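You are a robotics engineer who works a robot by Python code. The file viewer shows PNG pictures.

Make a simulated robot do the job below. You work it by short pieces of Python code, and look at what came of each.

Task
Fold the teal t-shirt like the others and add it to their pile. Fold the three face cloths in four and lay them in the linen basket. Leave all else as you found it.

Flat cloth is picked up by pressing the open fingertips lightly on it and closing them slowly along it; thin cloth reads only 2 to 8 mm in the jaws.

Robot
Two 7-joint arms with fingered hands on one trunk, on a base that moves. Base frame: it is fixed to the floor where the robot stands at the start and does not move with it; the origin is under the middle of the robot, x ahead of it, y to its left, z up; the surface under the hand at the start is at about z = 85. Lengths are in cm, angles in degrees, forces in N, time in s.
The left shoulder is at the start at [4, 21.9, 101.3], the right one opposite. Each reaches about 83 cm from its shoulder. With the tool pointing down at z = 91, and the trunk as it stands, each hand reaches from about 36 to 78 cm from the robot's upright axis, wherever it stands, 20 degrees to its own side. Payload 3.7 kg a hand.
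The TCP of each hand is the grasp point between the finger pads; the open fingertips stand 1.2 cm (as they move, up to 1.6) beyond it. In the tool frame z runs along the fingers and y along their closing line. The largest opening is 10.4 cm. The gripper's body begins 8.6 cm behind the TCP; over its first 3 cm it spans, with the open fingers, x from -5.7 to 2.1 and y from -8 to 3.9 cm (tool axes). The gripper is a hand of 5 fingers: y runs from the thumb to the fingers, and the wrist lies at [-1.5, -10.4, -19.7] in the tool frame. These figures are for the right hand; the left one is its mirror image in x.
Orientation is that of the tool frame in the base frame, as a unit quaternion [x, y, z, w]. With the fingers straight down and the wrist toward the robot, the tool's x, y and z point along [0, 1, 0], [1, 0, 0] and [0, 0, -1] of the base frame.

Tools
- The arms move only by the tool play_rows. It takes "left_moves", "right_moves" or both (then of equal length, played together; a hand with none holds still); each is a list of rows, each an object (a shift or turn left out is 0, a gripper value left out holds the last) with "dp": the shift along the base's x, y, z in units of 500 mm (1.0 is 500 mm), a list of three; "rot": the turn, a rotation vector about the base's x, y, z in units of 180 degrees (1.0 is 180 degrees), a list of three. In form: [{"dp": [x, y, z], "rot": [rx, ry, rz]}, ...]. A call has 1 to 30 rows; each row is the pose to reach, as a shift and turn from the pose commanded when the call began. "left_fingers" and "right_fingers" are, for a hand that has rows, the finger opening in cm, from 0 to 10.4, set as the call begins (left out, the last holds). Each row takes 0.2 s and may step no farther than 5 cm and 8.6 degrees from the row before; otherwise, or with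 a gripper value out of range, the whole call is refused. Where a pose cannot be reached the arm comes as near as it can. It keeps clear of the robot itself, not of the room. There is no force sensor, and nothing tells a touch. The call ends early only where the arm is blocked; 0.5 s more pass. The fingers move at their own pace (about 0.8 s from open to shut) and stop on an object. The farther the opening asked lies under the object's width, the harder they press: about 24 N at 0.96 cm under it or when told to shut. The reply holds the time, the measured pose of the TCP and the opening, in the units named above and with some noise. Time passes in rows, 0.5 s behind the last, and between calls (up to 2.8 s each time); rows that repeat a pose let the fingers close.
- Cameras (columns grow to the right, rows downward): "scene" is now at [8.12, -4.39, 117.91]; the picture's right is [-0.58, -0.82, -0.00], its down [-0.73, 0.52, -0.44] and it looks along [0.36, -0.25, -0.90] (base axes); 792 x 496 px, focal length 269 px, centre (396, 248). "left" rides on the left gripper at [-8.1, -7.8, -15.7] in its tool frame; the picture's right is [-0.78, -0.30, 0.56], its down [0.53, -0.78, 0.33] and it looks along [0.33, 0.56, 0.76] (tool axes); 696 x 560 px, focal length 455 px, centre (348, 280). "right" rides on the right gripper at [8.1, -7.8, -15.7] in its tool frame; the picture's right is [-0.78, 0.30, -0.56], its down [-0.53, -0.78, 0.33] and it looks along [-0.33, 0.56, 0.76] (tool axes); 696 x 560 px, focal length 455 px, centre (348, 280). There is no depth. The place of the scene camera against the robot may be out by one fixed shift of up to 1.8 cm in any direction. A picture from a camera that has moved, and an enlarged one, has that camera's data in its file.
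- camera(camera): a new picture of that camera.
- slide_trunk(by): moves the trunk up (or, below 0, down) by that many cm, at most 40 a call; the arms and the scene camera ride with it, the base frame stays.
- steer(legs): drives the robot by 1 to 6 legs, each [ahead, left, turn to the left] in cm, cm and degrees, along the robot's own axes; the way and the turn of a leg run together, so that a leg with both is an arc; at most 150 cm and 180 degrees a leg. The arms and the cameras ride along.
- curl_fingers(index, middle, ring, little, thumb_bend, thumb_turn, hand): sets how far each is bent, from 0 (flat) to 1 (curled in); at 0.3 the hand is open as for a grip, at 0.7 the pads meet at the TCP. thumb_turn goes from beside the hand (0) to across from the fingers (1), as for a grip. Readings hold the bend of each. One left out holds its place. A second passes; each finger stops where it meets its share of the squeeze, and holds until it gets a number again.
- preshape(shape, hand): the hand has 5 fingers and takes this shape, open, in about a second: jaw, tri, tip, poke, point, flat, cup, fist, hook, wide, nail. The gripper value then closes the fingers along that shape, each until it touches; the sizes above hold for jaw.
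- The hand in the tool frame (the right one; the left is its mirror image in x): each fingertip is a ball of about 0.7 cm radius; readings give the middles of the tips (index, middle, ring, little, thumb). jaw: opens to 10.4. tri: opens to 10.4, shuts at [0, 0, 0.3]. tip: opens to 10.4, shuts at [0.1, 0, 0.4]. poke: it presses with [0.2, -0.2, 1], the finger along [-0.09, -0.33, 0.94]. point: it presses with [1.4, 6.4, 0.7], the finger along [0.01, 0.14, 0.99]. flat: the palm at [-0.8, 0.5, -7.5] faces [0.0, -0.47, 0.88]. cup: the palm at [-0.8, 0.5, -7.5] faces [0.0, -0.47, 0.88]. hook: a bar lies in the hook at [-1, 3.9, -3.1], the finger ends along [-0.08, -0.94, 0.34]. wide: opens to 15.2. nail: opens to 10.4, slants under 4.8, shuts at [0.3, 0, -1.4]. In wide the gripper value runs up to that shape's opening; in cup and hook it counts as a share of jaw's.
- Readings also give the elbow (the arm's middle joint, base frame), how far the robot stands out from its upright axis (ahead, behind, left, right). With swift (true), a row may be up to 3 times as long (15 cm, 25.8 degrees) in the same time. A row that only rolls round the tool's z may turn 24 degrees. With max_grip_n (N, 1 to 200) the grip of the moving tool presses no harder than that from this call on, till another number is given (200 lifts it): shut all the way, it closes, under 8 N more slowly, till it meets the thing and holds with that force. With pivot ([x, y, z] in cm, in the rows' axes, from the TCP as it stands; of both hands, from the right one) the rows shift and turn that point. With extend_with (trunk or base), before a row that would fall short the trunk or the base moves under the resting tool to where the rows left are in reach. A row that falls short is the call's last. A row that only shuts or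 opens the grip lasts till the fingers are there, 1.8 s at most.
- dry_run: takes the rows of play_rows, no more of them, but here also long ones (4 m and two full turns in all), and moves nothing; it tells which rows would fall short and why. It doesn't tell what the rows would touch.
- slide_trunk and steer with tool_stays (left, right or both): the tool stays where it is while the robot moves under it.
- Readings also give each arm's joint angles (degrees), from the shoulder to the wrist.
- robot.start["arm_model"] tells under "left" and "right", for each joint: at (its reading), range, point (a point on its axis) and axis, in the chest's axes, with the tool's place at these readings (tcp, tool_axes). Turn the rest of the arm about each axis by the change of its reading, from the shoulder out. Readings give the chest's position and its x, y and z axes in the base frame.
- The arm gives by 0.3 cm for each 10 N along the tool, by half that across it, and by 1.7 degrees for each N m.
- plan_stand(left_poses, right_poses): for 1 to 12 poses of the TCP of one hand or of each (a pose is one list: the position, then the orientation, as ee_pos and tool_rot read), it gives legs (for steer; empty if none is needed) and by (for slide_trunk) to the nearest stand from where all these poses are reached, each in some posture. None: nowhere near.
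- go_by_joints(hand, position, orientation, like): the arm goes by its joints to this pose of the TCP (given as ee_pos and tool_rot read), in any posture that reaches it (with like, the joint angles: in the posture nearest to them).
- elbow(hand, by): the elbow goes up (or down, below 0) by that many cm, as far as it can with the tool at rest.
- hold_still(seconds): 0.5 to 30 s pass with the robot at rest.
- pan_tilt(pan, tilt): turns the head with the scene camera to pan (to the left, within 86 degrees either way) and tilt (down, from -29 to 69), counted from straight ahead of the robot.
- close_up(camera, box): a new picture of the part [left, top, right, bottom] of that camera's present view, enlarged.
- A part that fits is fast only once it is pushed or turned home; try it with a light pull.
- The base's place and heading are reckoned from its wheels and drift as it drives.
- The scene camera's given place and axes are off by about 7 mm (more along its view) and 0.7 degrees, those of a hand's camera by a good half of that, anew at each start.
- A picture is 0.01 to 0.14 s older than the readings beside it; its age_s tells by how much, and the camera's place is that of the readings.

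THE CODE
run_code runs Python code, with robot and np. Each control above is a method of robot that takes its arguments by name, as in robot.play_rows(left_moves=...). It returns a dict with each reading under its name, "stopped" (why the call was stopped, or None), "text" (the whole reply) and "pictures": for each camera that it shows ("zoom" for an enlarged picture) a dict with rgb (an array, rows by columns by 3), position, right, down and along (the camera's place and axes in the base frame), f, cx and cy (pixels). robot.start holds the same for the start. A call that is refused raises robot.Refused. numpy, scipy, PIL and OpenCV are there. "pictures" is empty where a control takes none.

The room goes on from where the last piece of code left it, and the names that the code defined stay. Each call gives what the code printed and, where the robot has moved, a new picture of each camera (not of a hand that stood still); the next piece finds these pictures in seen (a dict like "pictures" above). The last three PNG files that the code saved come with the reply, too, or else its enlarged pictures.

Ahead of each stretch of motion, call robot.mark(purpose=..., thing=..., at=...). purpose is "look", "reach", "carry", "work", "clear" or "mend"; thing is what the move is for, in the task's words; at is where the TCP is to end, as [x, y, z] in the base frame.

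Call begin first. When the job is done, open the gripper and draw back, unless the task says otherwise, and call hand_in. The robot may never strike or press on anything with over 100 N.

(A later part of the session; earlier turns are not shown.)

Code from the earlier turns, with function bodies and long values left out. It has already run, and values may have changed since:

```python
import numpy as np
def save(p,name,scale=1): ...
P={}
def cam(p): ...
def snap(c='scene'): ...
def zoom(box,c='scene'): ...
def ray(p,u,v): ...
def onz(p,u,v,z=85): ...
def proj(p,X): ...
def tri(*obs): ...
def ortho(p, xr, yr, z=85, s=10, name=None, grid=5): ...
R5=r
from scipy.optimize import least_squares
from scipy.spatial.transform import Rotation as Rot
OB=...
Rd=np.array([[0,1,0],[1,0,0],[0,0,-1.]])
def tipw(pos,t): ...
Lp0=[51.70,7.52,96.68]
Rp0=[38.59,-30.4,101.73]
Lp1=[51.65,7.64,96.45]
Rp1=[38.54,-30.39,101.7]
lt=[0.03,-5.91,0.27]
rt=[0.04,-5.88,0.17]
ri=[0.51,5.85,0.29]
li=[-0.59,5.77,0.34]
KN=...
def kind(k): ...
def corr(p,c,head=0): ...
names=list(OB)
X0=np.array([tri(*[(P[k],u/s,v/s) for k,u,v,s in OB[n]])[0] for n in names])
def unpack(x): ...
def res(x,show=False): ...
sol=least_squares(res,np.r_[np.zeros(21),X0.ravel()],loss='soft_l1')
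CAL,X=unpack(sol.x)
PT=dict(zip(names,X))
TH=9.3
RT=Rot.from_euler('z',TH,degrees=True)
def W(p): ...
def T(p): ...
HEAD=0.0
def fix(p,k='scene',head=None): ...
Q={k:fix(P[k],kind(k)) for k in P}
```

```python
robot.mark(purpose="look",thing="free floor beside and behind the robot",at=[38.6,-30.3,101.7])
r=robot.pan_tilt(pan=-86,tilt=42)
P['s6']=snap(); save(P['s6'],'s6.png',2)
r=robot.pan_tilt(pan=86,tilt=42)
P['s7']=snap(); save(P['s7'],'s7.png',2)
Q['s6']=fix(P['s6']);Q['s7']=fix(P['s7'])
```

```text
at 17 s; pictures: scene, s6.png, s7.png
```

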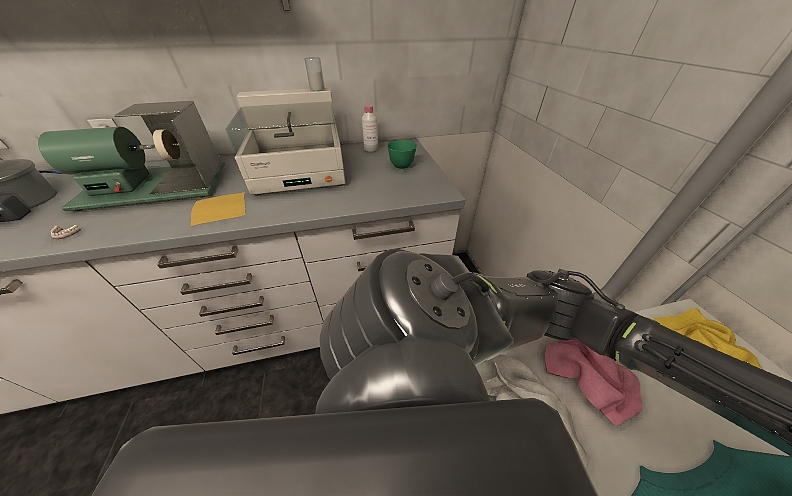

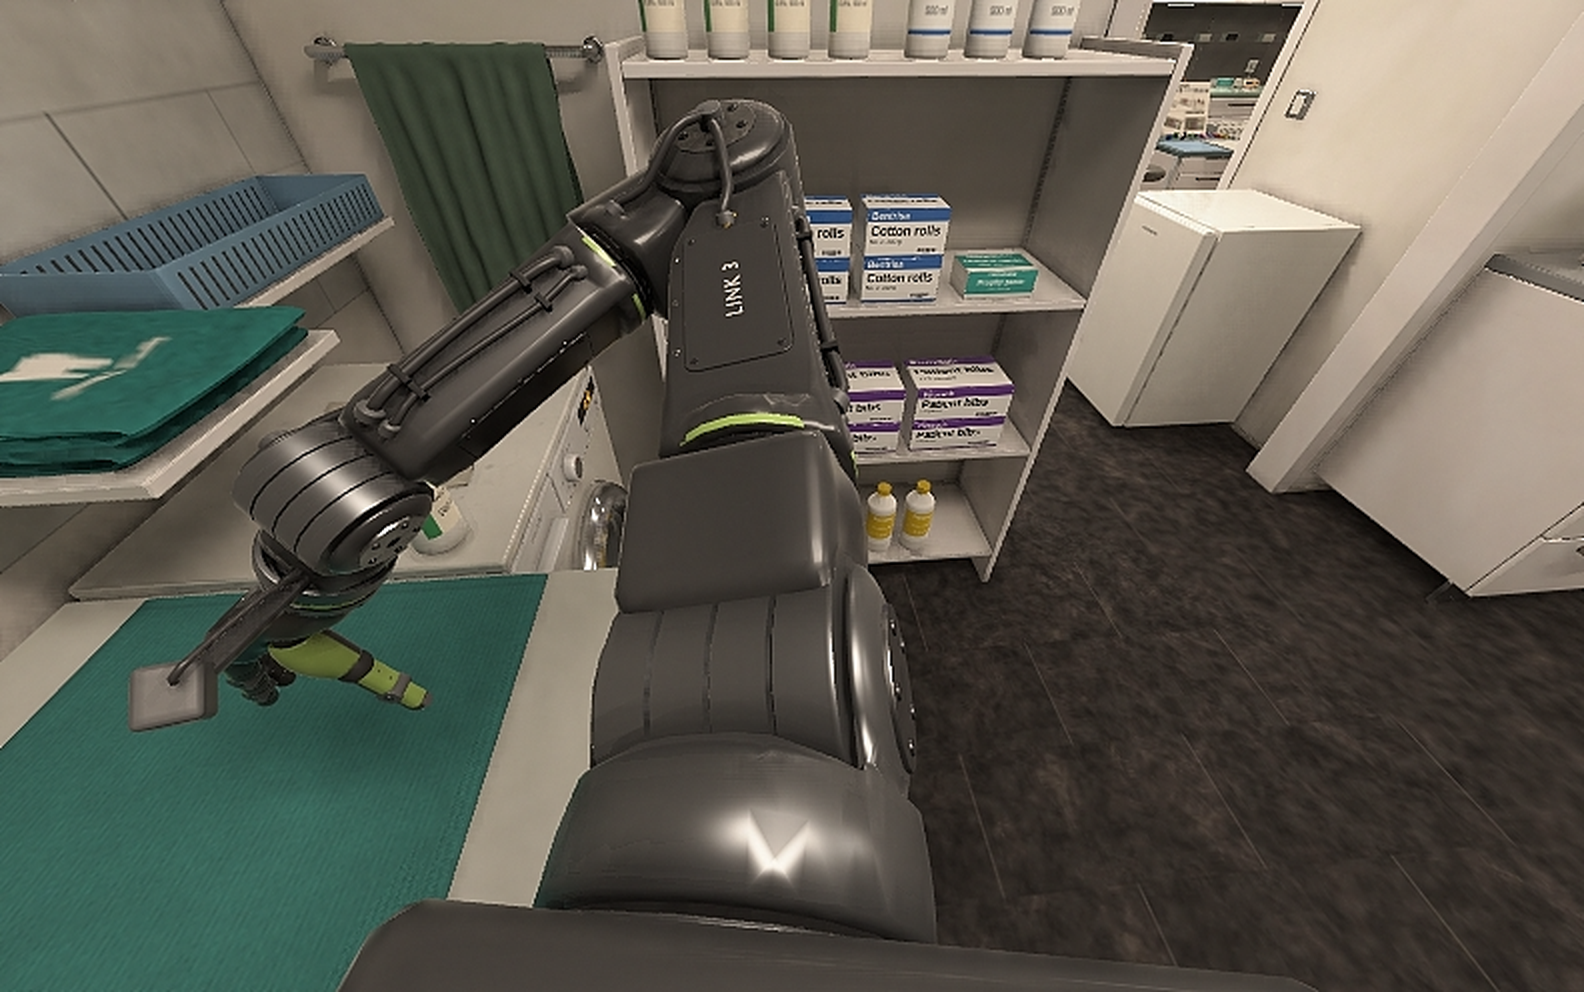

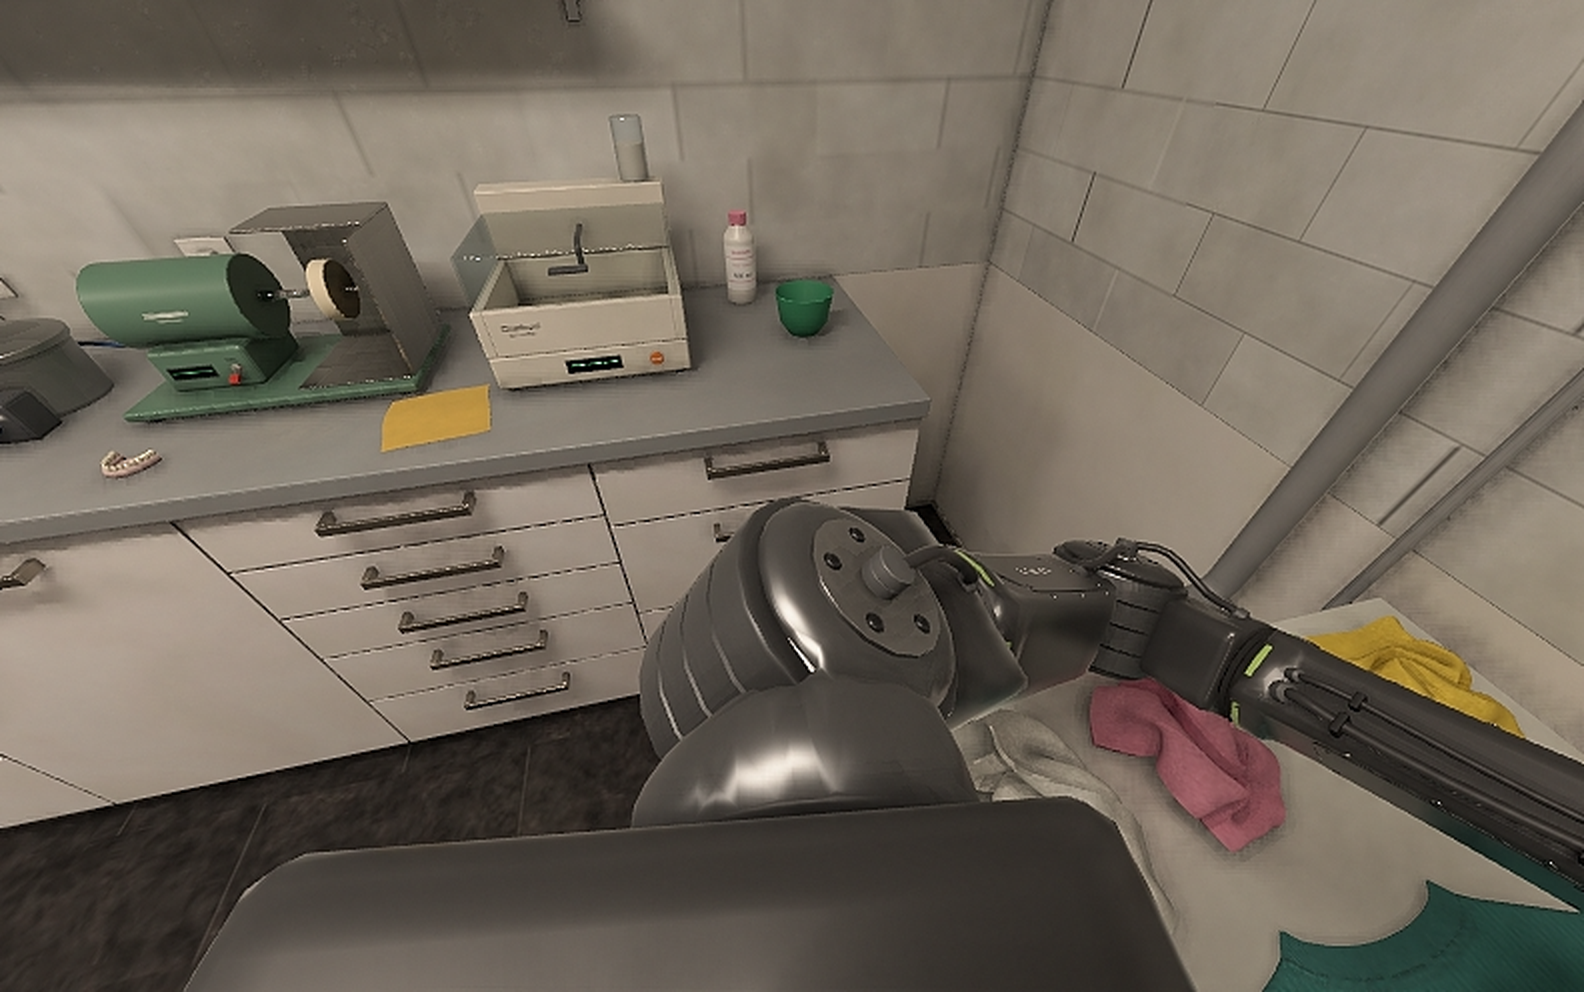

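```python
print('rack foot back',onz(Q['s6'],987/2,581/2,0),'rack foot front',onz(Q['s4'],1082/2,755/2,0),onz(Q['s5'],1301/2,774/2,0))
print('counter base',onz(Q['s7'],410/2,742/2,10),onz(Q['s7'],115/2,803/2,10),'top corner',onz(Q['s7'],928/2,402/2,90))
print('back things',onz(Q['s6'],1275/2,492/2,0),onz(Q['s6'],1475/2,596/2,10),onz(Q['s6'],1120/2,425/2,0))
print('bottle cap',tri((Q['z4'],1422/2,960/2),(Q['s5'],1465/2,362/2)),'bottle base',onz(Q['s2'],438,325,85),onz(Q['s6'],440/2,540/2,85))
print('washer front-left',tri((Q['s5'],1322/2,551/2),(Q['s1'],1440/2,636/2)))
print('basket bottom',tri((Q['z4b'],1370/2,484/2),(Q['s6'],384/2,217/2)),'basket fr top',tri((Q['z4b'],1415/2,292/2),(Q['s6'],365/2,175/2)))
print('towel bar',tri((Q['s4'],1362/2,166/2),(Q['s6'],592/2,48/2),(Q['s2'],586,152)))
print('rack top',tri((Q['s4'],1415/2,166/2),(Q['s6'],607/2,42/2),(Q['s2'],607,138)))
AM=robot.start['arm_model']
def fk(h,q):
    m=AM[h];Rm=np.eye(3);t=np.zeros(3);pts=[];axs=[]
    for i in range(7):
        a=np.array(m['axis'][i]);a=a/np.linalg.norm(a);p=np.array(m['point'][i])
        pts.append(Rm@p+t);axs.append(Rm@a)
        Ri=Rot.from_rotvec(a*np.radians(q[i]-m['at'][i])).as_matrix()
        t=Rm@(p-Ri@p)+t;Rm=Rm@Ri
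    return Rm@np.array(m['tcp'])+t,Rm@np.array(m['tool_axes']).T,np.array(pts),np.array(axs)
S=robot.hold_still if False else None
r=R5
for h in('left','right'):
    p,Rm,pts,axs=fk(h,r[h+'_joint angles']);print(h,p+r['chest position'],r[h+'_ee_pos'],np.round(Rm,2).tolist(),pts[3]+r['chest position'],np.linalg.norm(pts[3]-pts[1]),np.linalg.norm(pts[5]-pts[3]))
```

```text
rack foot back [ -74.4 -119.9    0. ] rack foot front [  17.6 -120.9    0. ] [  18.5 -120.3    0. ]
counter base [-71.8  85.6  10. ] [-132.   86.   10.] top corner [46.7 82.7 90. ]
back things [-203.5 -153.2    0. ] [-213.8  -93.8   10. ] [-167.4 -202.5    0. ]
bottle cap (array([ 47. , -72.1, 101.4]), [0.05, 0.05]) bottle base [ 44.9 -70.1  85. ] [ 45.4 -69.1  85. ]
washer front-left (array([ 35.3, -63.9,  84.8]), [0.06, 0.06])
basket bottom (array([  70.2, -134.8,  110.3]), [0.09, 0.09]) basket fr top (array([  71.3, -136.9,  117.1]), [0.05, 0.05])
towel bar (array([  27.4, -153.7,  134.9]), [0.25, 0.13, 0.14])
rack top (array([  18.8, -121.7,  136.8]), [0.26, 0.3, 0.19])
left [51.7312907   7.6937457  96.84685133] [51.59, 7.45, 96.67] [[-0.0, 1.0, 0.0], [1.0, 0.0, -0.0], [-0.0, 0.0, -1.0]] [ 29.14131961  33.98852141 106.56526122] 31.78444281995527 29.351061521938274
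right [ 38.4980205  -30.25114798 101.85338045] [38.52, -30.35, 101.67] [[-0.0, 1.0, 0.0], [1.0, 0.0, -0.0], [-0.0, 0.0, -1.0]] [  9.16651411 -51.75688993 131.78048371] 31.78559593753282 29.351055940687246
at 17 s; pictures: none, as the robot has not moved
```

```python
import time
S=r
OFF=np.zeros(3); DTH=0.0     # drift of the reckoned frame against the table
def setframe():
    global RT
    RT=Rot.from_euler('z',TH+DTH,degrees=True)
def W(p): return RT.apply(np.array(p,float))+OFF
def T(p): return RT.inv().apply(np.array(p,float)-OFF)
def fix(p,k='scene',head=None):
    q=corr(p,CAL[k],S['robot x, y, heading'][2] if head is None else head)
    q['position']=T(q['position'])
    for a in('right','down','along'): q[a]=RT.inv().apply(q[a])
    return q
RD=Rot.from_matrix(Rd)
def Rt(yaw=0,pitch=0,roll=0): return Rot.from_euler('z',yaw,degrees=True)*Rot.from_euler('y',-pitch,degrees=True)*Rot.from_euler('x',roll,degrees=True)*RD
def ypr(R):
    e=(R*RD.inv()).as_euler('ZYX',degrees=True);return np.round([e[0],-e[1],e[2]],1)
CMD={}
def sync(hs=('left','right')):
    for h in hs: CMD[h]=(np.array(S[h+'_ee_pos'],float),Rot.from_quat(S[h+'_tool_rot']))
def cur(h): return T(CMD[h][0]),RT.inv()*CMD[h][1]
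def meas(h): return T(S[h+'_ee_pos']),RT.inv()*Rot.from_quat(S[h+'_tool_rot'])
def base():
    x,y,a=S['robot x, y, heading'];p=T([x,y,0]);return np.array([p[0],p[1],a-TH-DTH])
def st():
    print('t',S['t'],'stopped',S['stopped'],'base',np.round(base(),1),'chest z',S['chest position'][2])
    for h in('left','right'):
        p,R=meas(h);print(' ',h,np.round(p,2),'cmd',np.round(cur(h)[0],2),ypr(R),'gap',S[h+'_finger_gap'],'elbow',np.round(T(S[h+'_elbow'])),'q',S[h+'_joint angles'])
def leg(a,b):
    d=Rot.from_euler('z',-a[2],degrees=True).apply([b[0]-a[0],b[1]-a[1],0])[:2];t=np.radians(b[2]-a[2])
    if abs(t)>1e-4:
        V=np.array([[np.sin(t),-(1-np.cos(t))],[1-np.cos(t),np.sin(t)]])/t;d=np.linalg.solve(V,d)
    return [round(float(d[0]),2),round(float(d[1]),2),round(float(b[2]-a[2]),2)]
def drive(*goals,**kw):
    global S
    a=base();legs=[]
    for g in goals: legs.append(leg(a,g));a=g
    S=robot.steer(legs=legs,**kw);sync();print(legs);st()
    if S['stopped']: print(S['text'])
def head(pan,tilt):
    global S
    S=robot.pan_tilt(pan=pan,tilt=tilt)
def mark(purpose,thing,at): robot.mark(purpose=purpose,thing=thing,at=[round(float(v),1) for v in W(at)])
sync()
mark('reach','teal t-shirt',[31.5,-57,86])
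head(0,52)
drive((-28,-33,0))
P['a']=snap();Q['a']=fix(P['a'])
ortho(Q['a'],(10,105),(-75,45),z=85.1,s=11,name='o1.png')
```

```text
[[-25.35, -35.34, 9.4]]
t 21.6 stopped None base [-27.8 -32.   -0.1] chest z 122.13
  left [ 23.99 -24.29  96.51] cmd [ 23.99 -24.29  96.51] [ 0.1 -0.3  0. ] gap 10.36 elbow [  1.   2. 106.] q [56.0, 25.5, -58.3, 106.7, 29.5, -94.6, 59.6]
  right [ 10.83 -62.18 101.64] cmd [ 10.83 -62.18 101.64] [-0.1 -0.2  0.1] gap 10.36 elbow [-19. -84. 132.] q [-17.4, 109.4, 7.4, 137.7, 57.5, -50.3, 70.6]
at 22 s; pictures: scene, right, left, o1.png
```

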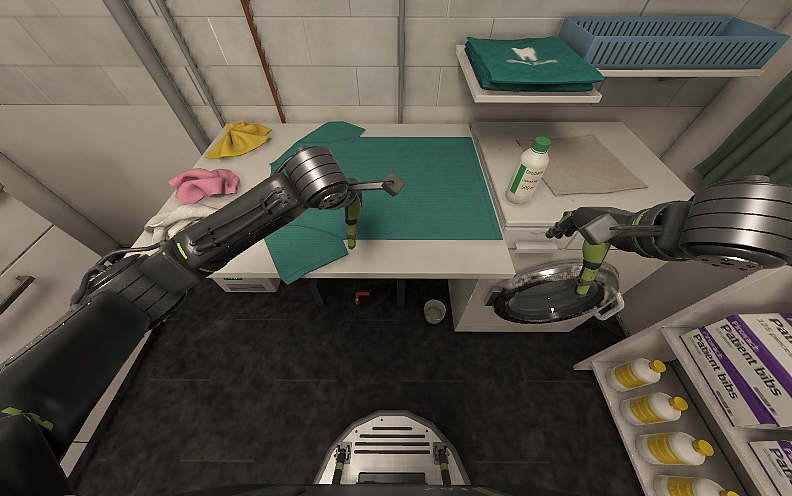

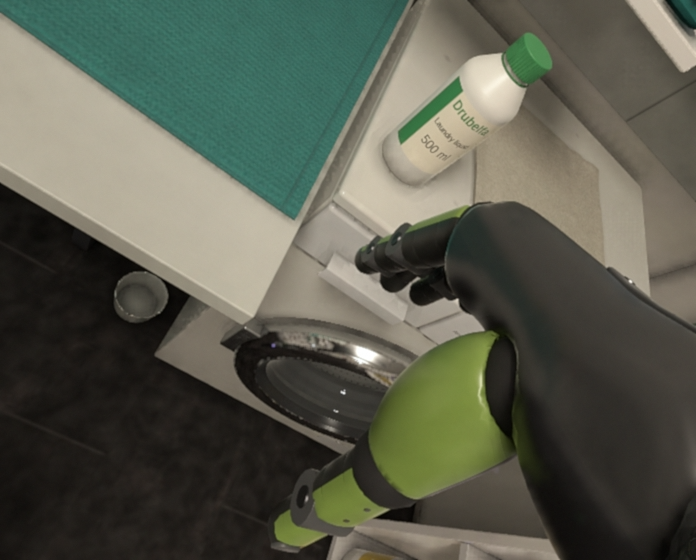

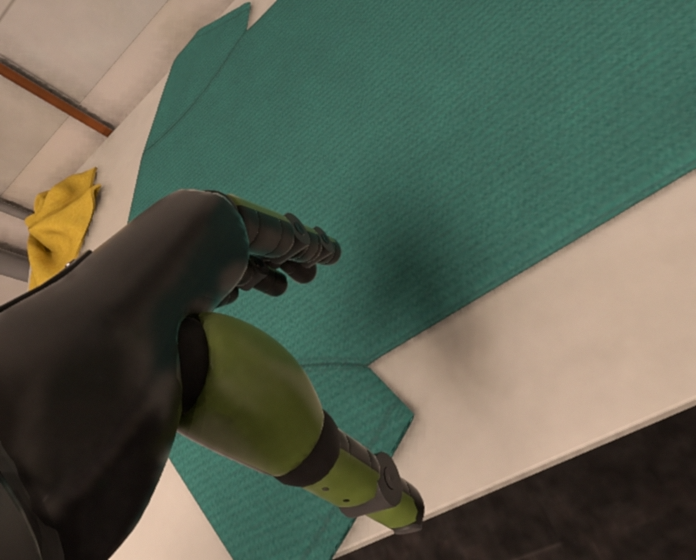

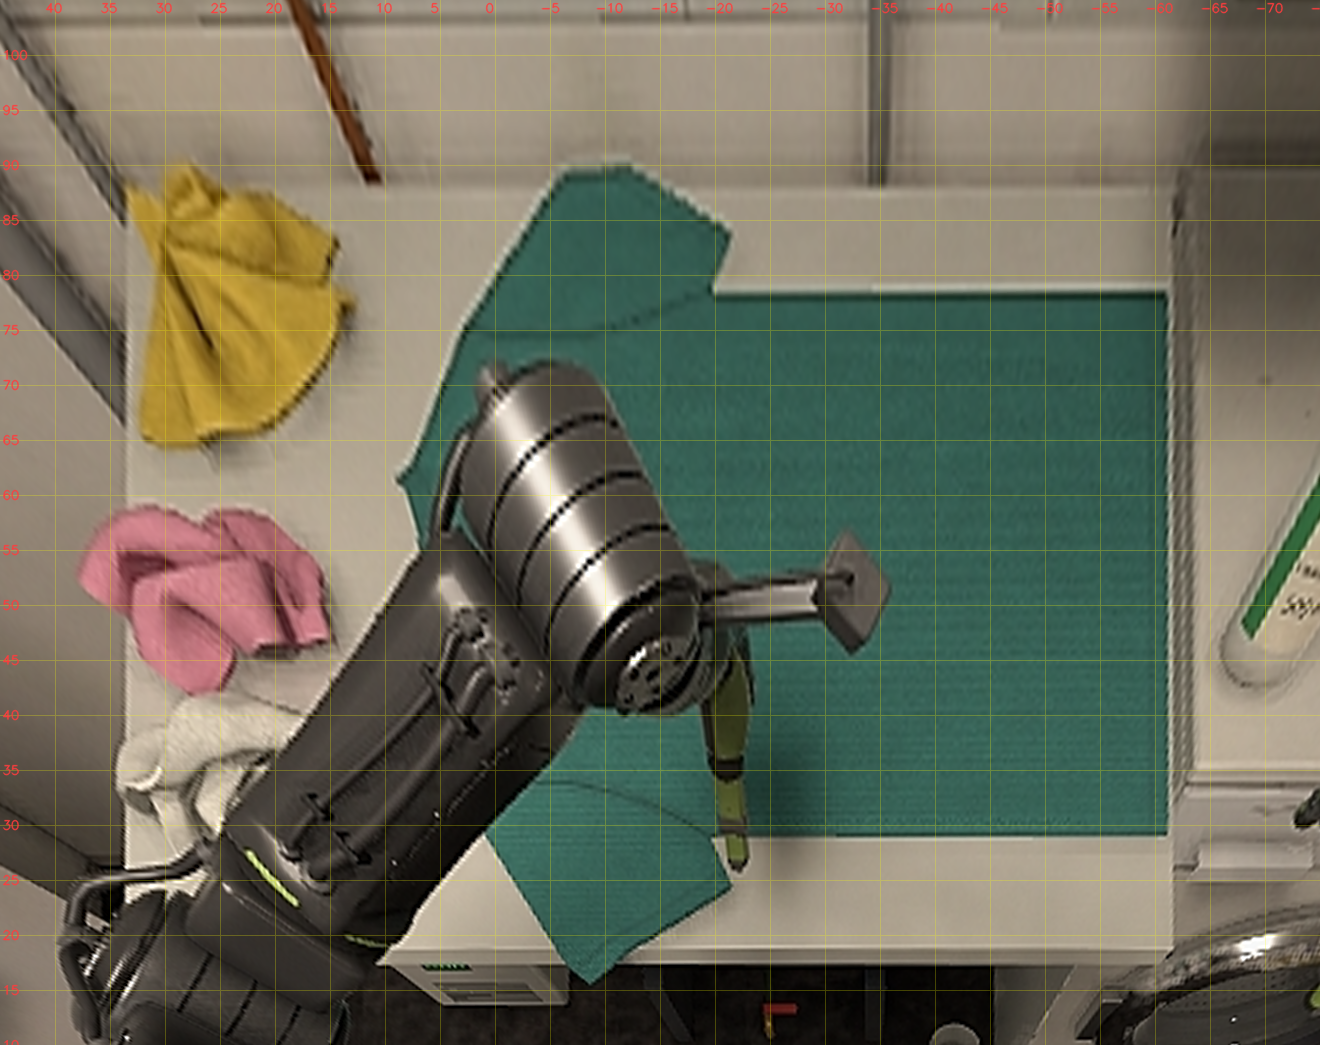

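```python
from scipy.interpolate import CubicSpline, PchipInterpolator
from scipy.spatial.transform import Slerp
def path(keys,n,ease=True,ts=None):
    """keys: [(pos,Rot)...] incl. start; n rows"""
    Ps=np.array([k[0] for k in keys],float);Rs=Rot.concatenate([k[1] for k in keys])
    if ts is None:
        d=np.linalg.norm(np.diff(Ps,axis=0),axis=1);a=np.degrees((Rs[1:]*Rs[:-1].inv()).magnitude())
        ts=np.r_[0,np.cumsum(np.maximum(np.maximum(d,a*0.55),1e-3))]
    ts=np.array(ts,float);ts=ts/ts[-1]
    s=np.arange(1,n+1)/n
    if ease: s=0.55*s+0.45*(1-np.cos(np.pi*s))/2
    s=np.clip(s,0,1)
    f=PchipInterpolator(ts,Ps,axis=0);sl=Slerp(ts,Rs)
    return [(f(t),sl(t)) for t in s]
def plen(keys):
    return sum(max(np.linalg.norm(np.array(b[0],float)-a[0]),0.55*np.degrees((b[1]*a[1].inv()).magnitude())) for a,b in zip(keys[:-1],keys[1:]))
def rows(h,poses):
    p0,R0=CMD[h]
    return [{'dp':[float(v) for v in (W(p)-p0)/50],'rot':[float(v) for v in ((RT*R)*R0.inv()).as_rotvec()/np.pi]} for p,R in poses]
def play(L=None,R=None,lf=None,rf=None,show=True,**kw):
    global S
    n=len(L or R)
    for i in range(0,n,30):
        a=dict(kw)
        if L: a['left_moves']=rows('left',L[i:i+30])
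        if R: a['right_moves']=rows('right',R[i:i+30])
        if lf is not None and i==0: a['left_fingers']=lf
        if rf is not None and i==0: a['right_fingers']=rf
        S=robot.play_rows(**a)
        for h,X in(('left',L),('right',R)):
            if X: p,Rr=X[i:i+30][-1];CMD[h]=(W(p),RT*Rr)
        bad=S['stopped'] or any(X and np.linalg.norm(np.array(S[h+'_ee_pos'])-CMD[h][0])>1.5 for h,X in(('left',L),('right',R)))
        if bad:
            print('!!',S['text']);sync();raise RuntimeError('move fell short')
    if show: st()
def mk(L=None,R=None,v=3.2,n=None,ts=None,ease=True):
    K={}
    for h,X in(('left',L),('right',R)):
        if X is not None:
            ks=[cur(h)]
            for k in X:
                if len(k)==2: ks.append((np.array(k[0],float),k[1]))
                else: ks.append((np.array(k,float),ks[-1][1]))
            K[h]=ks
    if n is None: n=max(1,int(np.ceil(max(plen(k) for k in K.values())/v)))
    return [path(K[h],n,ease,ts) if h in K else None for h in('left','right')]
def go(L=None,R=None,lf=None,rf=None,v=3.2,n=None,ts=None,ease=True,show=True,**kw):
    a,b=mk(L,R,v,n,ts,ease);play(a,b,lf,rf,show,**kw)
def dry(L=None,R=None,n=28,ts=None):
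    a,b=mk(L,R,n=n,ts=ts);k={}
    if a:k['left_moves']=rows('left',a)
    if b:k['right_moves']=rows('right',b)
    print(robot.dry_run(**k)['text'])
def tips(h):
    p,R=meas(h);return np.round(p+R.apply(S[h+'_fingertips']),2)
for c in('left','right'):
    ortho(fix(seen[c],c),(10,60),(-70,5),z=85.1,s=12,name='o_%s.png'%c)
D=Rt()
dry(L=[((22.5,-9,90),D),(22.5,-9,86),(5.5,-9,88),(8,-9,96),(23,-9,101),(40,-9,87)],R=[((31,-57,92),D),(31,-57,86),(14,-57,88),(16,-57,91),(23,-57,93),(31,-57,87)])
```

```text
left hand would fall short: row 14, 15 (row 14: joint 4 at its end (1 is at the shoulder); short by 1.3 cm and 0.0 degrees; another posture of the arm reaches the last pose; with extend_with the robot looks for a place from which the rows are in reach)
right hand would fall short: row 11, 12, 13, 14, 15, 27, 28 (row 11: joint 1, 2 at its end (1 is at the shoulder); short by 1.7 cm and 0.0 degrees; another posture of the arm reaches the last pose; with extend_with the robot looks for a place from which the rows are in reach)
left fingertips at the last pose, as now bent (base frame): [[46.7, -2.2, 87.0], [46.5, -0.5, 86.9], [46.3, 1.2, 87.3], [45.8, 2.7, 89.2], [35.0, -3.5, 87.0]]
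right fingertips at the last pose, as now bent (base frame): [[45.3, -49.9, 86.9], [45.7, -51.5, 86.8], [45.9, -53.2, 87.2], [46.0, -54.7, 89.1], [33.8, -52.4, 87.0]]
at 22 s; pictures: scene, o_left.png, o_right.png
```

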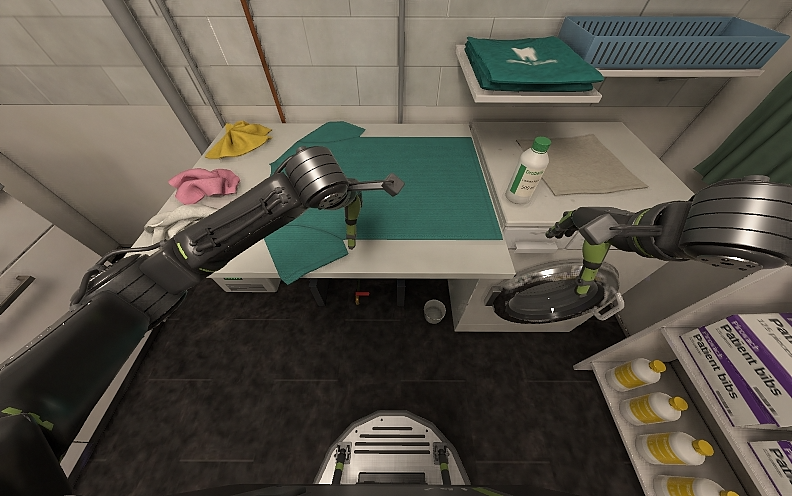

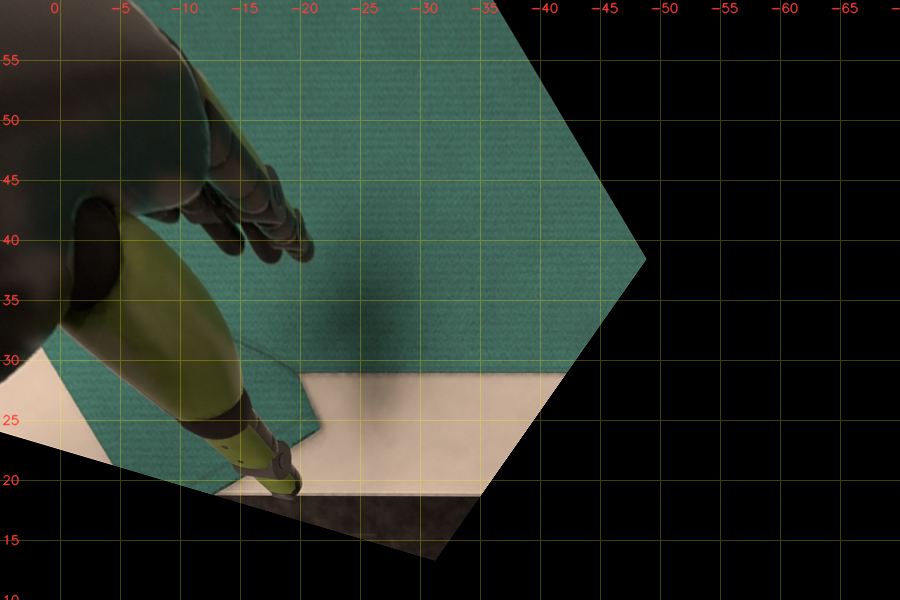

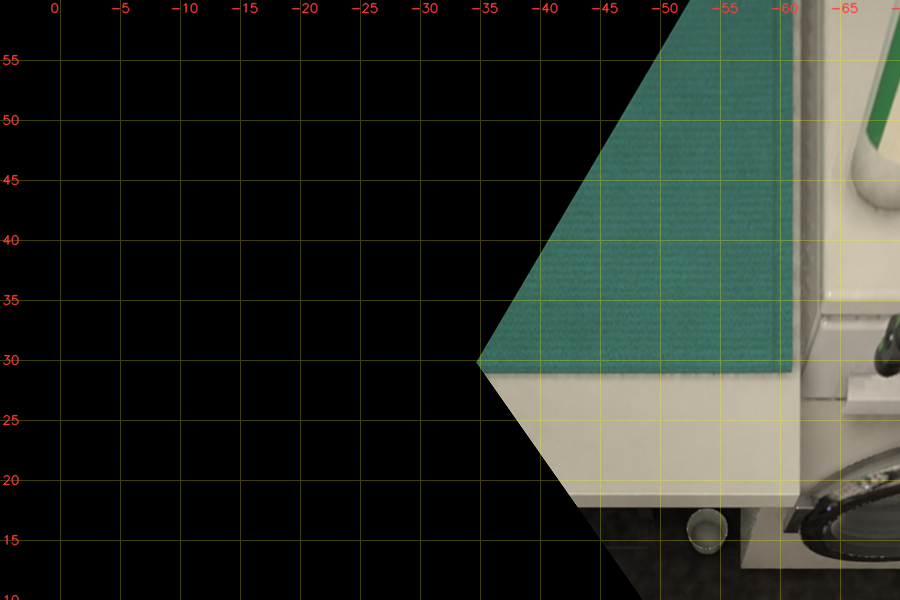

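```python
OFF=RT.apply([0.4,0.3,0.0])
def tochest(p,R,b=None,cz=None):
    b=base() if b is None else b; cz=S['chest position'][2] if cz is None else cz
    Rb=Rot.from_euler('z',b[2],degrees=True)
    return Rb.inv().apply(np.array(p,float)-[b[0],b[1],cz])-[0.1,-0.1,0],(Rb.inv()*R).as_matrix()
def fromchest(p,b=None,cz=None):
    b=base() if b is None else b; cz=S['chest position'][2] if cz is None else cz
    return Rot.from_euler('z',b[2],degrees=True).apply(np.array(p)+[0.1,-0.1,0])+[b[0],b[1],cz]
def ik(h,p,R,q0,b=None,cz=None,ez=None,wq=0.01):
    pc,Rc=tochest(p,R,b,cz);lo,hi=np.array(AM[h]['range']).T
    def f(q):
        t,Rm,pts,_=fk(h,q)
        o=np.r_[t-pc,Rot.from_matrix(Rm@Rc.T).as_rotvec()*30,(q-q0)*wq*0.1]
        if ez is not None: o=np.r_[o,0.05*(fromchest(pts[3],b,cz)[2]-ez)]
        return o
    s=least_squares(f,np.clip(q0,lo+.1,hi-.1),bounds=(lo,hi),max_nfev=60)
    t,Rm,pts,_=fk(h,s.x)
    return s.x,np.linalg.norm(s.fun[:6]),fromchest(pts[3],b,cz),np.min(np.minimum(s.x-lo,hi-s.x))
QN={'left':np.array([40,30,-58,100,30,-80,60.]),'right':np.array([40,30,-58,100,30,-80,60.])}
for h,p in(('left',(22.5,-9,86)),('left',(5.5,-9,88)),('right',(31,-57,86)),('right',(14,-57,88))):
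    for ez in (95,100,105,112,120):
        q,e,el,m=ik(h,p,D,QN[h],ez=ez);print(h,p,np.round(q),round(e,2),np.round(el),round(m))
```

```text
left (22.5, -9, 86) [ 18.  25. -16. 106.  17. -80.  22.] 0.0 [-13.   3.  95.] 35
left (22.5, -9, 86) [ 26.  39. -34. 106.  25. -74.  38.] 0.0 [-12.   9. 100.] 38
left (22.5, -9, 86) [ 37.  48. -51. 106.  30. -68.  50.] 0.0 [-10.  12. 105.] 38
left (22.5, -9, 86) [ 59.  54. -81. 106.  34. -60.  65.] 0.0 [ -7.  14. 112.] 38
left (22.5, -9, 86) [  86.   52. -117.  106.   36.  -49.   83.] 0.0 [ -3.  13. 120.] 30
left (5.5, -9, 88) [-12.  31.  -7. 141.  14. -87.  28.] 0.0 [-28.   6.  95.] 3
left (5.5, -9, 88) [ -7.  47. -18. 141.  17. -82.  45.] 0.0 [-25.  12. 100.] 3
left (5.5, -9, 88) [  2.  59. -31. 141.  18. -78.  59.] 0.0 [-22.  16. 105.] 3
left (5.5, -9, 88) [ 31.  70. -66. 141.  18. -72.  76.] 0.0 [-17.  19. 112.] 3
left (5.5, -9, 88) [  84.   69. -125.  141.   16.  -67.   96.] 0.0 [-11.  19. 120.] 3
right (31, -57, 86) [ 29.   9.  -2.  84.   9. -77.   2.] 0.0 [ -7. -59.  96.] 32
right (31, -57, 86) [ 35.  29. -29.  84.  25. -70.  24.] 0.0 [ -6. -69. 100.] 45
right (31, -57, 86) [ 45.  39. -50.  84.  35. -63.  37.] 0.0 [ -5. -73. 105.] 52
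right (31, -57, 86) [ 63.  45. -80.  84.  44. -53.  52.] 0.0 [ -3. -75. 112.] 60
right (31, -57, 86) [  86.   43. -116.   84.   50.  -39.   69.] 0.0 [  0. -74. 120.] 31
right (14, -57, 88) [  4.  31. -10. 125.  19. -85.  25.] 0.0 [-20. -70.  95.] 19
right (14, -57, 88) [ 10.  45. -23. 125.  24. -79.  40.] 0.0 [-19. -76. 100.] 19
right (14, -57, 88) [ 19.  56. -38. 125.  27. -74.  52.] 0.0 [-16. -80. 105.] 19
right (14, -57, 88) [ 44.  65. -69. 125.  29. -66.  67.] 0.0 [-13. -82. 112.] 19
right (14, -57, 88) [  84.   65. -115.  125.   28.  -57.   85.] 0.0 [ -9. -82. 120.] 19
at 22 s; pictures: none, as the robot has not moved
```

```python
def jpath(h,q1,n=8):
    q0=np.array(S[h+'_joint angles'])
    for s in np.linspace(0,1,n+1):
        t,Rm,pts,_=fk(h,q0+(q1-q0)*s);print(round(s,2),np.round(fromchest(t)),ypr(Rot.from_matrix(Rm)),'wrist',np.round(fromchest(pts[5])),'elbow',np.round(fromchest(pts[3])))
qR,e,el,m=ik('right',(30,-56.5,93),D,QN['right'],ez=106);print(qR,e,el,m)
jpath('right',qR)
```

```text
[ 47.10154929  39.33351239 -43.35535435  93.01481049  36.60743476
 -74.88965337  35.64035766] 0.00012968038327314867 [ -4.61322054 -73.25936311 106.02271664] 40.1103466268697
0.0 [ 10. -62. 102.] [ 0.1  0.1 -0. ] wrist [ -0. -64. 122.] elbow [-19. -84. 132.]
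0.12 [ 13. -67. 102.] [-6.6  3.8  0.9] wrist [  1. -67. 121.] elbow [-21. -85. 128.]
0.25 [ 15. -70. 101.] [-11.8   5.5   2.4] wrist [  2. -70. 120.] elbow [-22. -86. 123.]
0.38 [ 17. -72.  99.] [-15.1   5.5   4. ] wrist [  4. -72. 118.] elbow [-22. -86. 118.]
0.5 [ 19. -72.  97.] [-16.2   4.4   5.3] wrist [  6. -72. 116.] elbow [-20. -85. 114.]
0.62 [ 21. -70.  95.] [-15.    2.9   5.8] wrist [  9. -71. 114.] elbow [-17. -83. 110.]
0.75 [ 24. -67.  93.] [-11.6   1.4   5.3] wrist [ 13. -68. 112.] elbow [-13. -80. 108.]
0.88 [ 27. -62.  92.] [-6.4  0.4  3.5] wrist [ 16. -64. 112.] elbow [ -9. -77. 106.]
1.0 [ 30. -56.  93.] [ 0.1  0.  -0. ] wrist [ 20. -58. 113.] elbow [ -5. -73. 106.]
at 22 s; pictures: none, as the robot has not moved
```

```python
def gj(h,p,R,q):
    global S
    S=robot.go_by_joints(hand=h,position=[float(v) for v in W(p)],orientation=[float(v) for v in (RT*R).as_quat()],like=[float(v) for v in q])
    CMD[h]=(W(p),RT*R)
    if S['stopped'] or np.linalg.norm(np.array(S[h+'_ee_pos'])-CMD[h][0])>1: print(S['text']);sync([h]);raise RuntimeError('gj')
mark('reach','teal t-shirt, near hem corner and near sleeve',[31.5,-56.5,86])
gj('right',(30,-56.5,93),D,qR)
go(L=[((22.5,-10,91),D),(22.3,-9.3,87.3)],R=[((31.3,-56.5,90),D),(31.5,-56.5,87.3)],lf=5,rf=5)
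for h in('left','right'): print(S[h+'_fingertips'],S[h+'_bend'],tips(h).tolist())
```

```text
t 27.2 stopped None base [-28.2 -32.3  -0.1] chest z 122.16
  left [22.11 -9.23 87.6 ] cmd [22.3 -9.3 87.3] [-0.1  0.3 -0. ] gap 4.98 elbow [-10.  13. 106.] q [38.9, 49.9, -52.5, 109.6, 31.2, -70.0, 51.6]
  right [ 31.46 -56.42  87.38] cmd [ 31.5 -56.5  87.3] [ 0.2 -0.2  0. ] gap 4.96 elbow [ -5. -72. 104.] q [43.0, 35.6, -42.9, 85.6, 32.5, -67.7, 33.1]
[[-0.61, 3.13, 0.36], [1.14, 3.17, 0.36], [2.76, 3.28, 0.0], [4.28, 3.51, -1.19], [0.05, -3.28, 0.25]] [0.51, 0.51, 0.51, 0.51, 0.51, 1.0] [[25.24, -9.84, 87.26], [25.29, -8.09, 87.26], [25.4, -6.47, 87.62], [25.62, -4.95, 88.81], [18.84, -9.17, 87.33]]
[[0.64, 3.21, 0.4], [-1.08, 3.17, 0.36], [-2.68, 3.31, 0.02], [-4.2, 3.39, -1.2], [0.01, -3.34, 0.36]] [0.51, 0.51, 0.5, 0.51, 0.51, 1.0] [[34.67, -55.77, 86.97], [34.63, -57.49, 87.01], [34.78, -59.09, 87.35], [34.87, -60.61, 88.57], [28.12, -56.42, 87.03]]
at 27 s; pictures: scene, right, left
```

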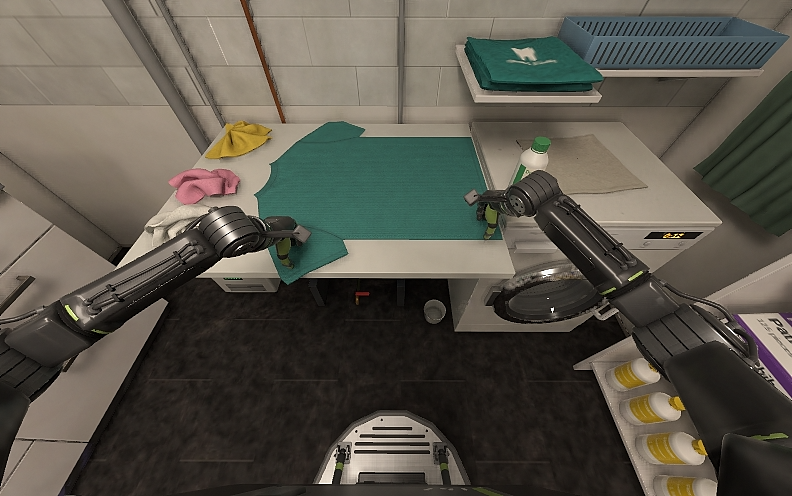

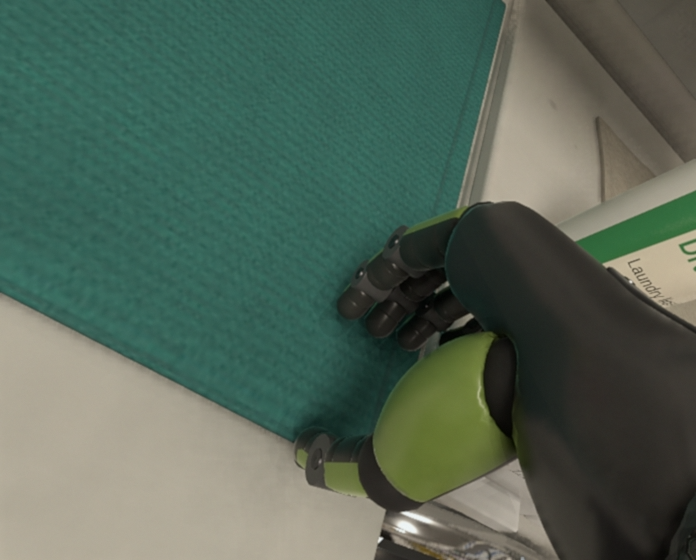

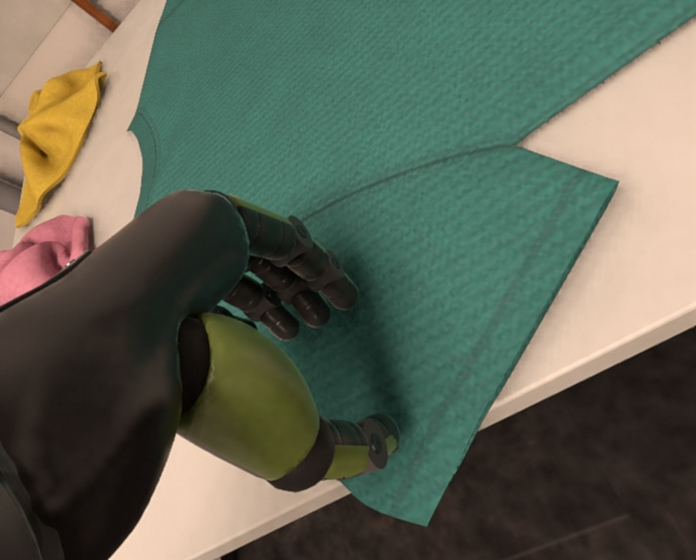

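```python
go(L=[(22.9,-9.3,85.9)],R=[(32.7,-56.5,85.9)],n=3)
for h in('left','right'): print(S[h+'_fingertips'],S[h+'_bend'],tips(h).tolist())
```

```text
t 28.3 stopped None base [-28.2 -32.3  -0.1] chest z 122.12
  left [22.7  -9.3  86.43] cmd [22.9 -9.3 85.9] [-0.1  0.3 -0. ] gap 5.01 elbow [ -9.  13. 105.] q [38.4, 48.5, -53.0, 106.6, 30.1, -68.0, 50.9]
  right [ 32.82 -56.49  86.25] cmd [ 32.7 -56.5  85.9] [0.4 0.2 0.1] gap 4.92 elbow [ -4. -71. 104.] q [43.8, 33.6, -43.3, 80.6, 32.1, -64.8, 31.4]
[[-0.61, 3.13, 0.36], [1.14, 3.17, 0.36], [2.76, 3.28, 0.0], [4.28, 3.51, -1.19], [0.05, -3.28, 0.25]] [0.51, 0.51, 0.51, 0.51, 0.51, 1.0] [[25.83, -9.91, 86.09], [25.87, -8.16, 86.09], [25.98, -6.54, 86.45], [26.21, -5.02, 87.64], [19.42, -9.25, 86.16]]
[[0.57, 3.07, 0.38], [-1.1, 3.12, 0.27], [-2.68, 3.31, 0.02], [-4.2, 3.39, -1.2], [0.01, -3.34, 0.36]] [0.52, 0.52, 0.5, 0.51, 0.51, 1.0] [[35.88, -55.9, 85.88], [35.94, -57.57, 85.99], [36.14, -59.15, 86.24], [36.23, -60.67, 87.46], [29.48, -56.5, 85.88]]
at 28 s; pictures: scene, right, left
```

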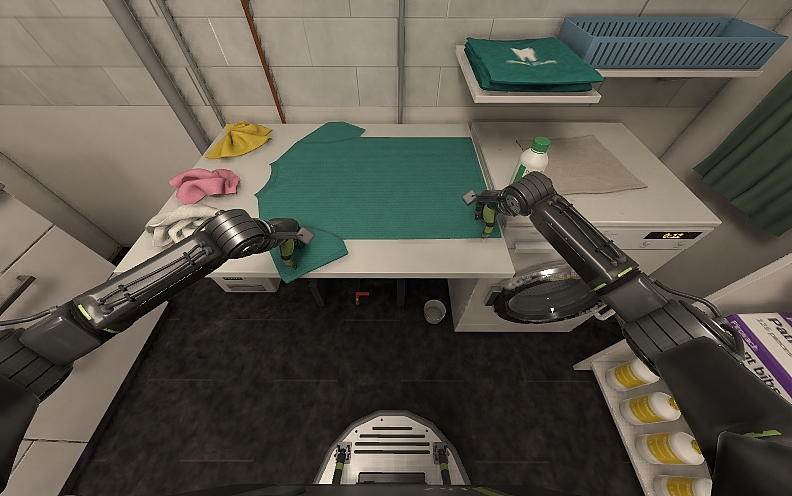

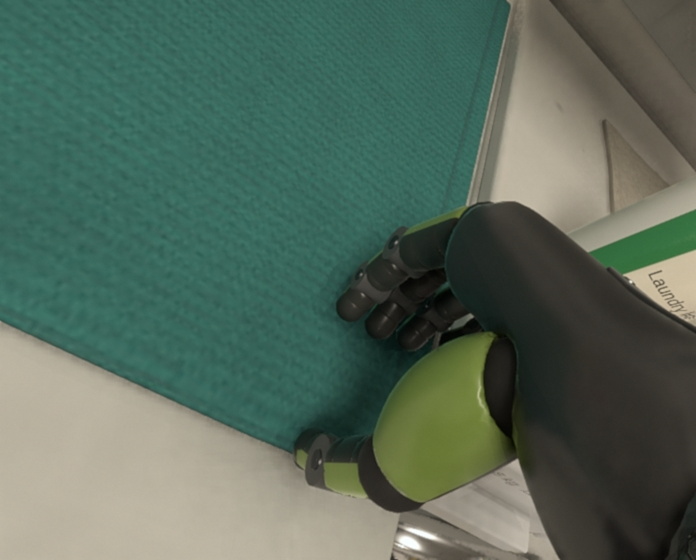

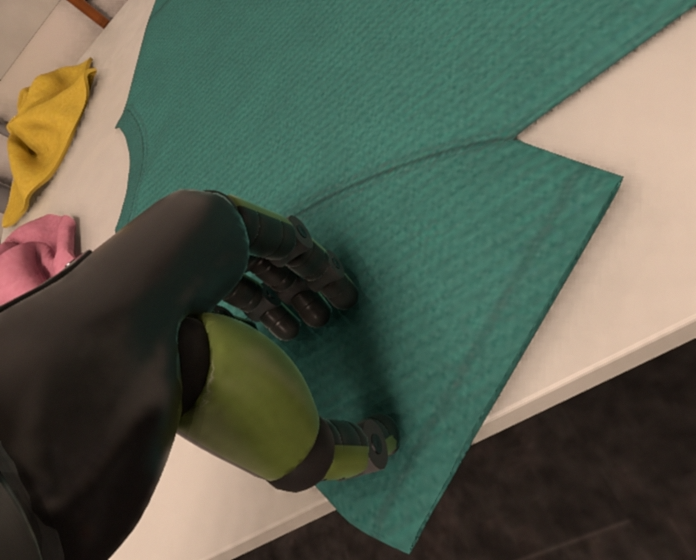

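```python
go(L=[(22.9,-9.3,85.55)],n=1)
print(S['left_fingertips'])
go(L=[cur('left')[0]],R=[cur('right')[0]],n=4,lf=0,rf=0,max_grip_n=7)
for h in('left','right'): print(S[h+'_fingertips'],S[h+'_bend'],tips(h).tolist())
```

```text
t 29.0 stopped None base [-28.2 -32.3  -0.1] chest z 122.16
  left [22.84 -9.17 86.32] cmd [22.9  -9.3  85.55] [-0.1  0.6 -0.1] gap 5.02 elbow [ -9.  12. 105.] q [38.4, 48.2, -53.0, 106.1, 30.0, -67.7, 50.8]
  right [ 32.82 -56.5   86.29] cmd [ 32.7 -56.5  85.9] [0.4 0.4 0.2] gap 4.94 elbow [ -4. -71. 104.] q [43.8, 33.5, -43.3, 80.5, 32.0, -64.6, 31.4]
[[-0.61, 3.13, 0.36], [1.14, 3.17, 0.36], [2.76, 3.28, 0.0], [4.28, 3.51, -1.19], [-0.05, -3.48, 0.26]]
t 30.5 stopped None base [-28.2 -32.3  -0.1] chest z 122.15
  left [22.96 -9.37 86.27] cmd [22.9  -9.3  85.55] [-0.2  0.8 -0.1] gap 2.99 elbow [ -9.  12. 105.] q [38.4, 48.2, -52.9, 106.3, 29.7, -67.6, 50.9]
  right [ 32.87 -56.46  86.36] cmd [ 32.7 -56.5  85.9] [0.2 0.3 0.3] gap 1.68 elbow [ -4. -71. 103.] q [43.9, 33.5, -43.2, 80.6, 32.1, -64.6, 31.4]
[[-0.61, 1.71, 0.49], [1.17, 1.7, 0.45], [2.72, 1.55, -0.01], [4.33, 1.63, -1.19], [-0.01, -3.01, 0.31]] [0.62, 0.62, 0.64, 0.64, 0.55, 1.0] [[24.68, -9.99, 85.8], [24.67, -8.21, 85.84], [24.52, -6.66, 86.3], [24.59, -5.05, 87.48], [19.96, -9.37, 85.92]]
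[[0.58, 1.48, 0.42], [-1.08, 1.66, 0.44], [-2.7, 1.47, 0.04], [-4.26, 1.55, -1.19], [0.09, -1.97, 0.32]] [0.63, 0.63, 0.64, 0.66, 0.62, 1.0] [[34.35, -55.88, 85.95], [34.54, -57.54, 85.92], [34.35, -59.16, 86.32], [34.43, -60.73, 87.54], [30.9, -56.38, 86.03]]
at 31 s; pictures: scene, right, left
```

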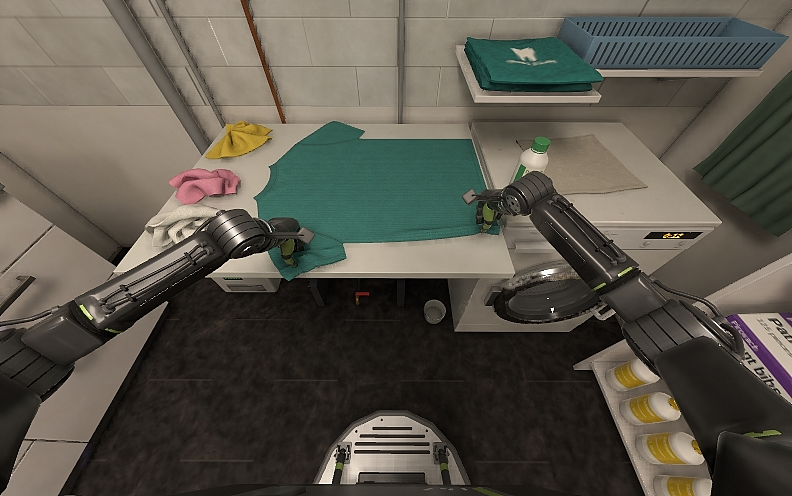

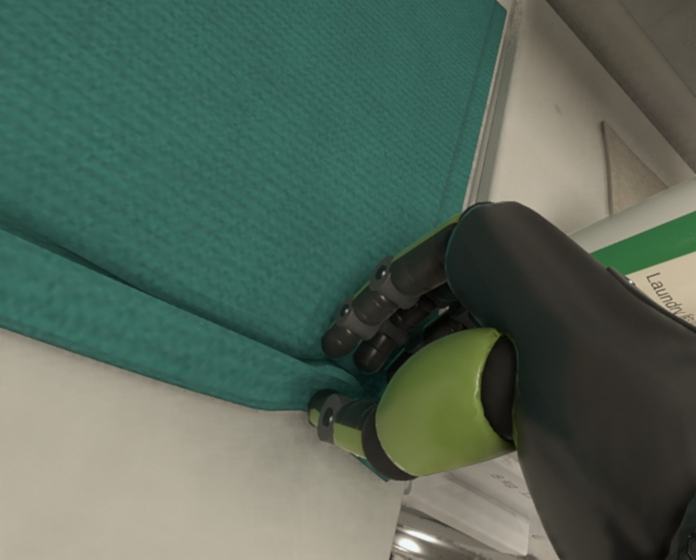

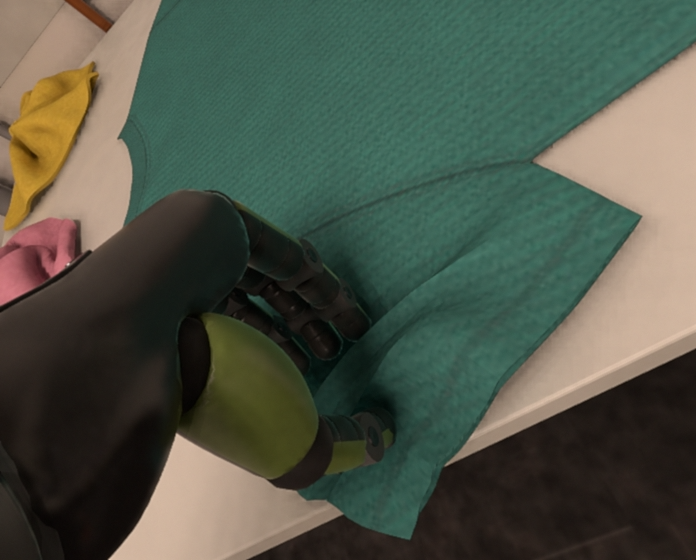

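```python
go(L=[(22.9,-9.3,85.85)],R=[(32.7,-56.5,86.05)],n=4,lf=0,rf=0,max_grip_n=22)
for h in('left','right'): print(S[h+'_fingertips'],S[h+'_bend'],tips(h).tolist())
```

```text
t 33.0 stopped None base [-28.2 -32.3  -0.1] chest z 122.15
  left [22.85 -9.44 86.29] cmd [22.9  -9.3  85.85] [-0.1  0.3 -0.2] gap 0.02 elbow [ -9.  12. 105.] q [38.4, 48.2, -53.0, 106.4, 30.0, -68.0, 50.9]
  right [ 32.86 -56.58  86.32] cmd [ 32.7  -56.5   86.05] [0.2 0.  0.2] gap 0.01 elbow [ -4. -70. 103.] q [44.1, 33.4, -43.3, 80.5, 32.3, -65.1, 31.3]
[[-0.63, -0.03, 0.3], [1.0, -0.17, 0.35], [2.82, 0.01, 0.07], [4.28, 0.23, -1.18], [0.04, -1.63, 0.22]] [0.71, 0.72, 0.72, 0.72, 0.63, 1.0] [[22.82, -10.07, 85.99], [22.68, -8.44, 85.94], [22.87, -6.62, 86.21], [23.08, -5.15, 87.46], [21.22, -9.39, 86.06]]
[[0.71, 0.49, 0.49], [-1.08, 0.52, 0.41], [-2.79, -0.02, -0.03], [-4.27, 0.09, -1.17], [0.11, -0.79, 0.42]] [0.68, 0.71, 0.72, 0.72, 0.7, 1.0] [[33.35, -55.86, 85.83], [33.39, -57.65, 85.91], [32.85, -59.37, 86.34], [32.97, -60.85, 87.48], [32.07, -56.47, 85.9]]
at 33 s; pictures: scene, right, left
```

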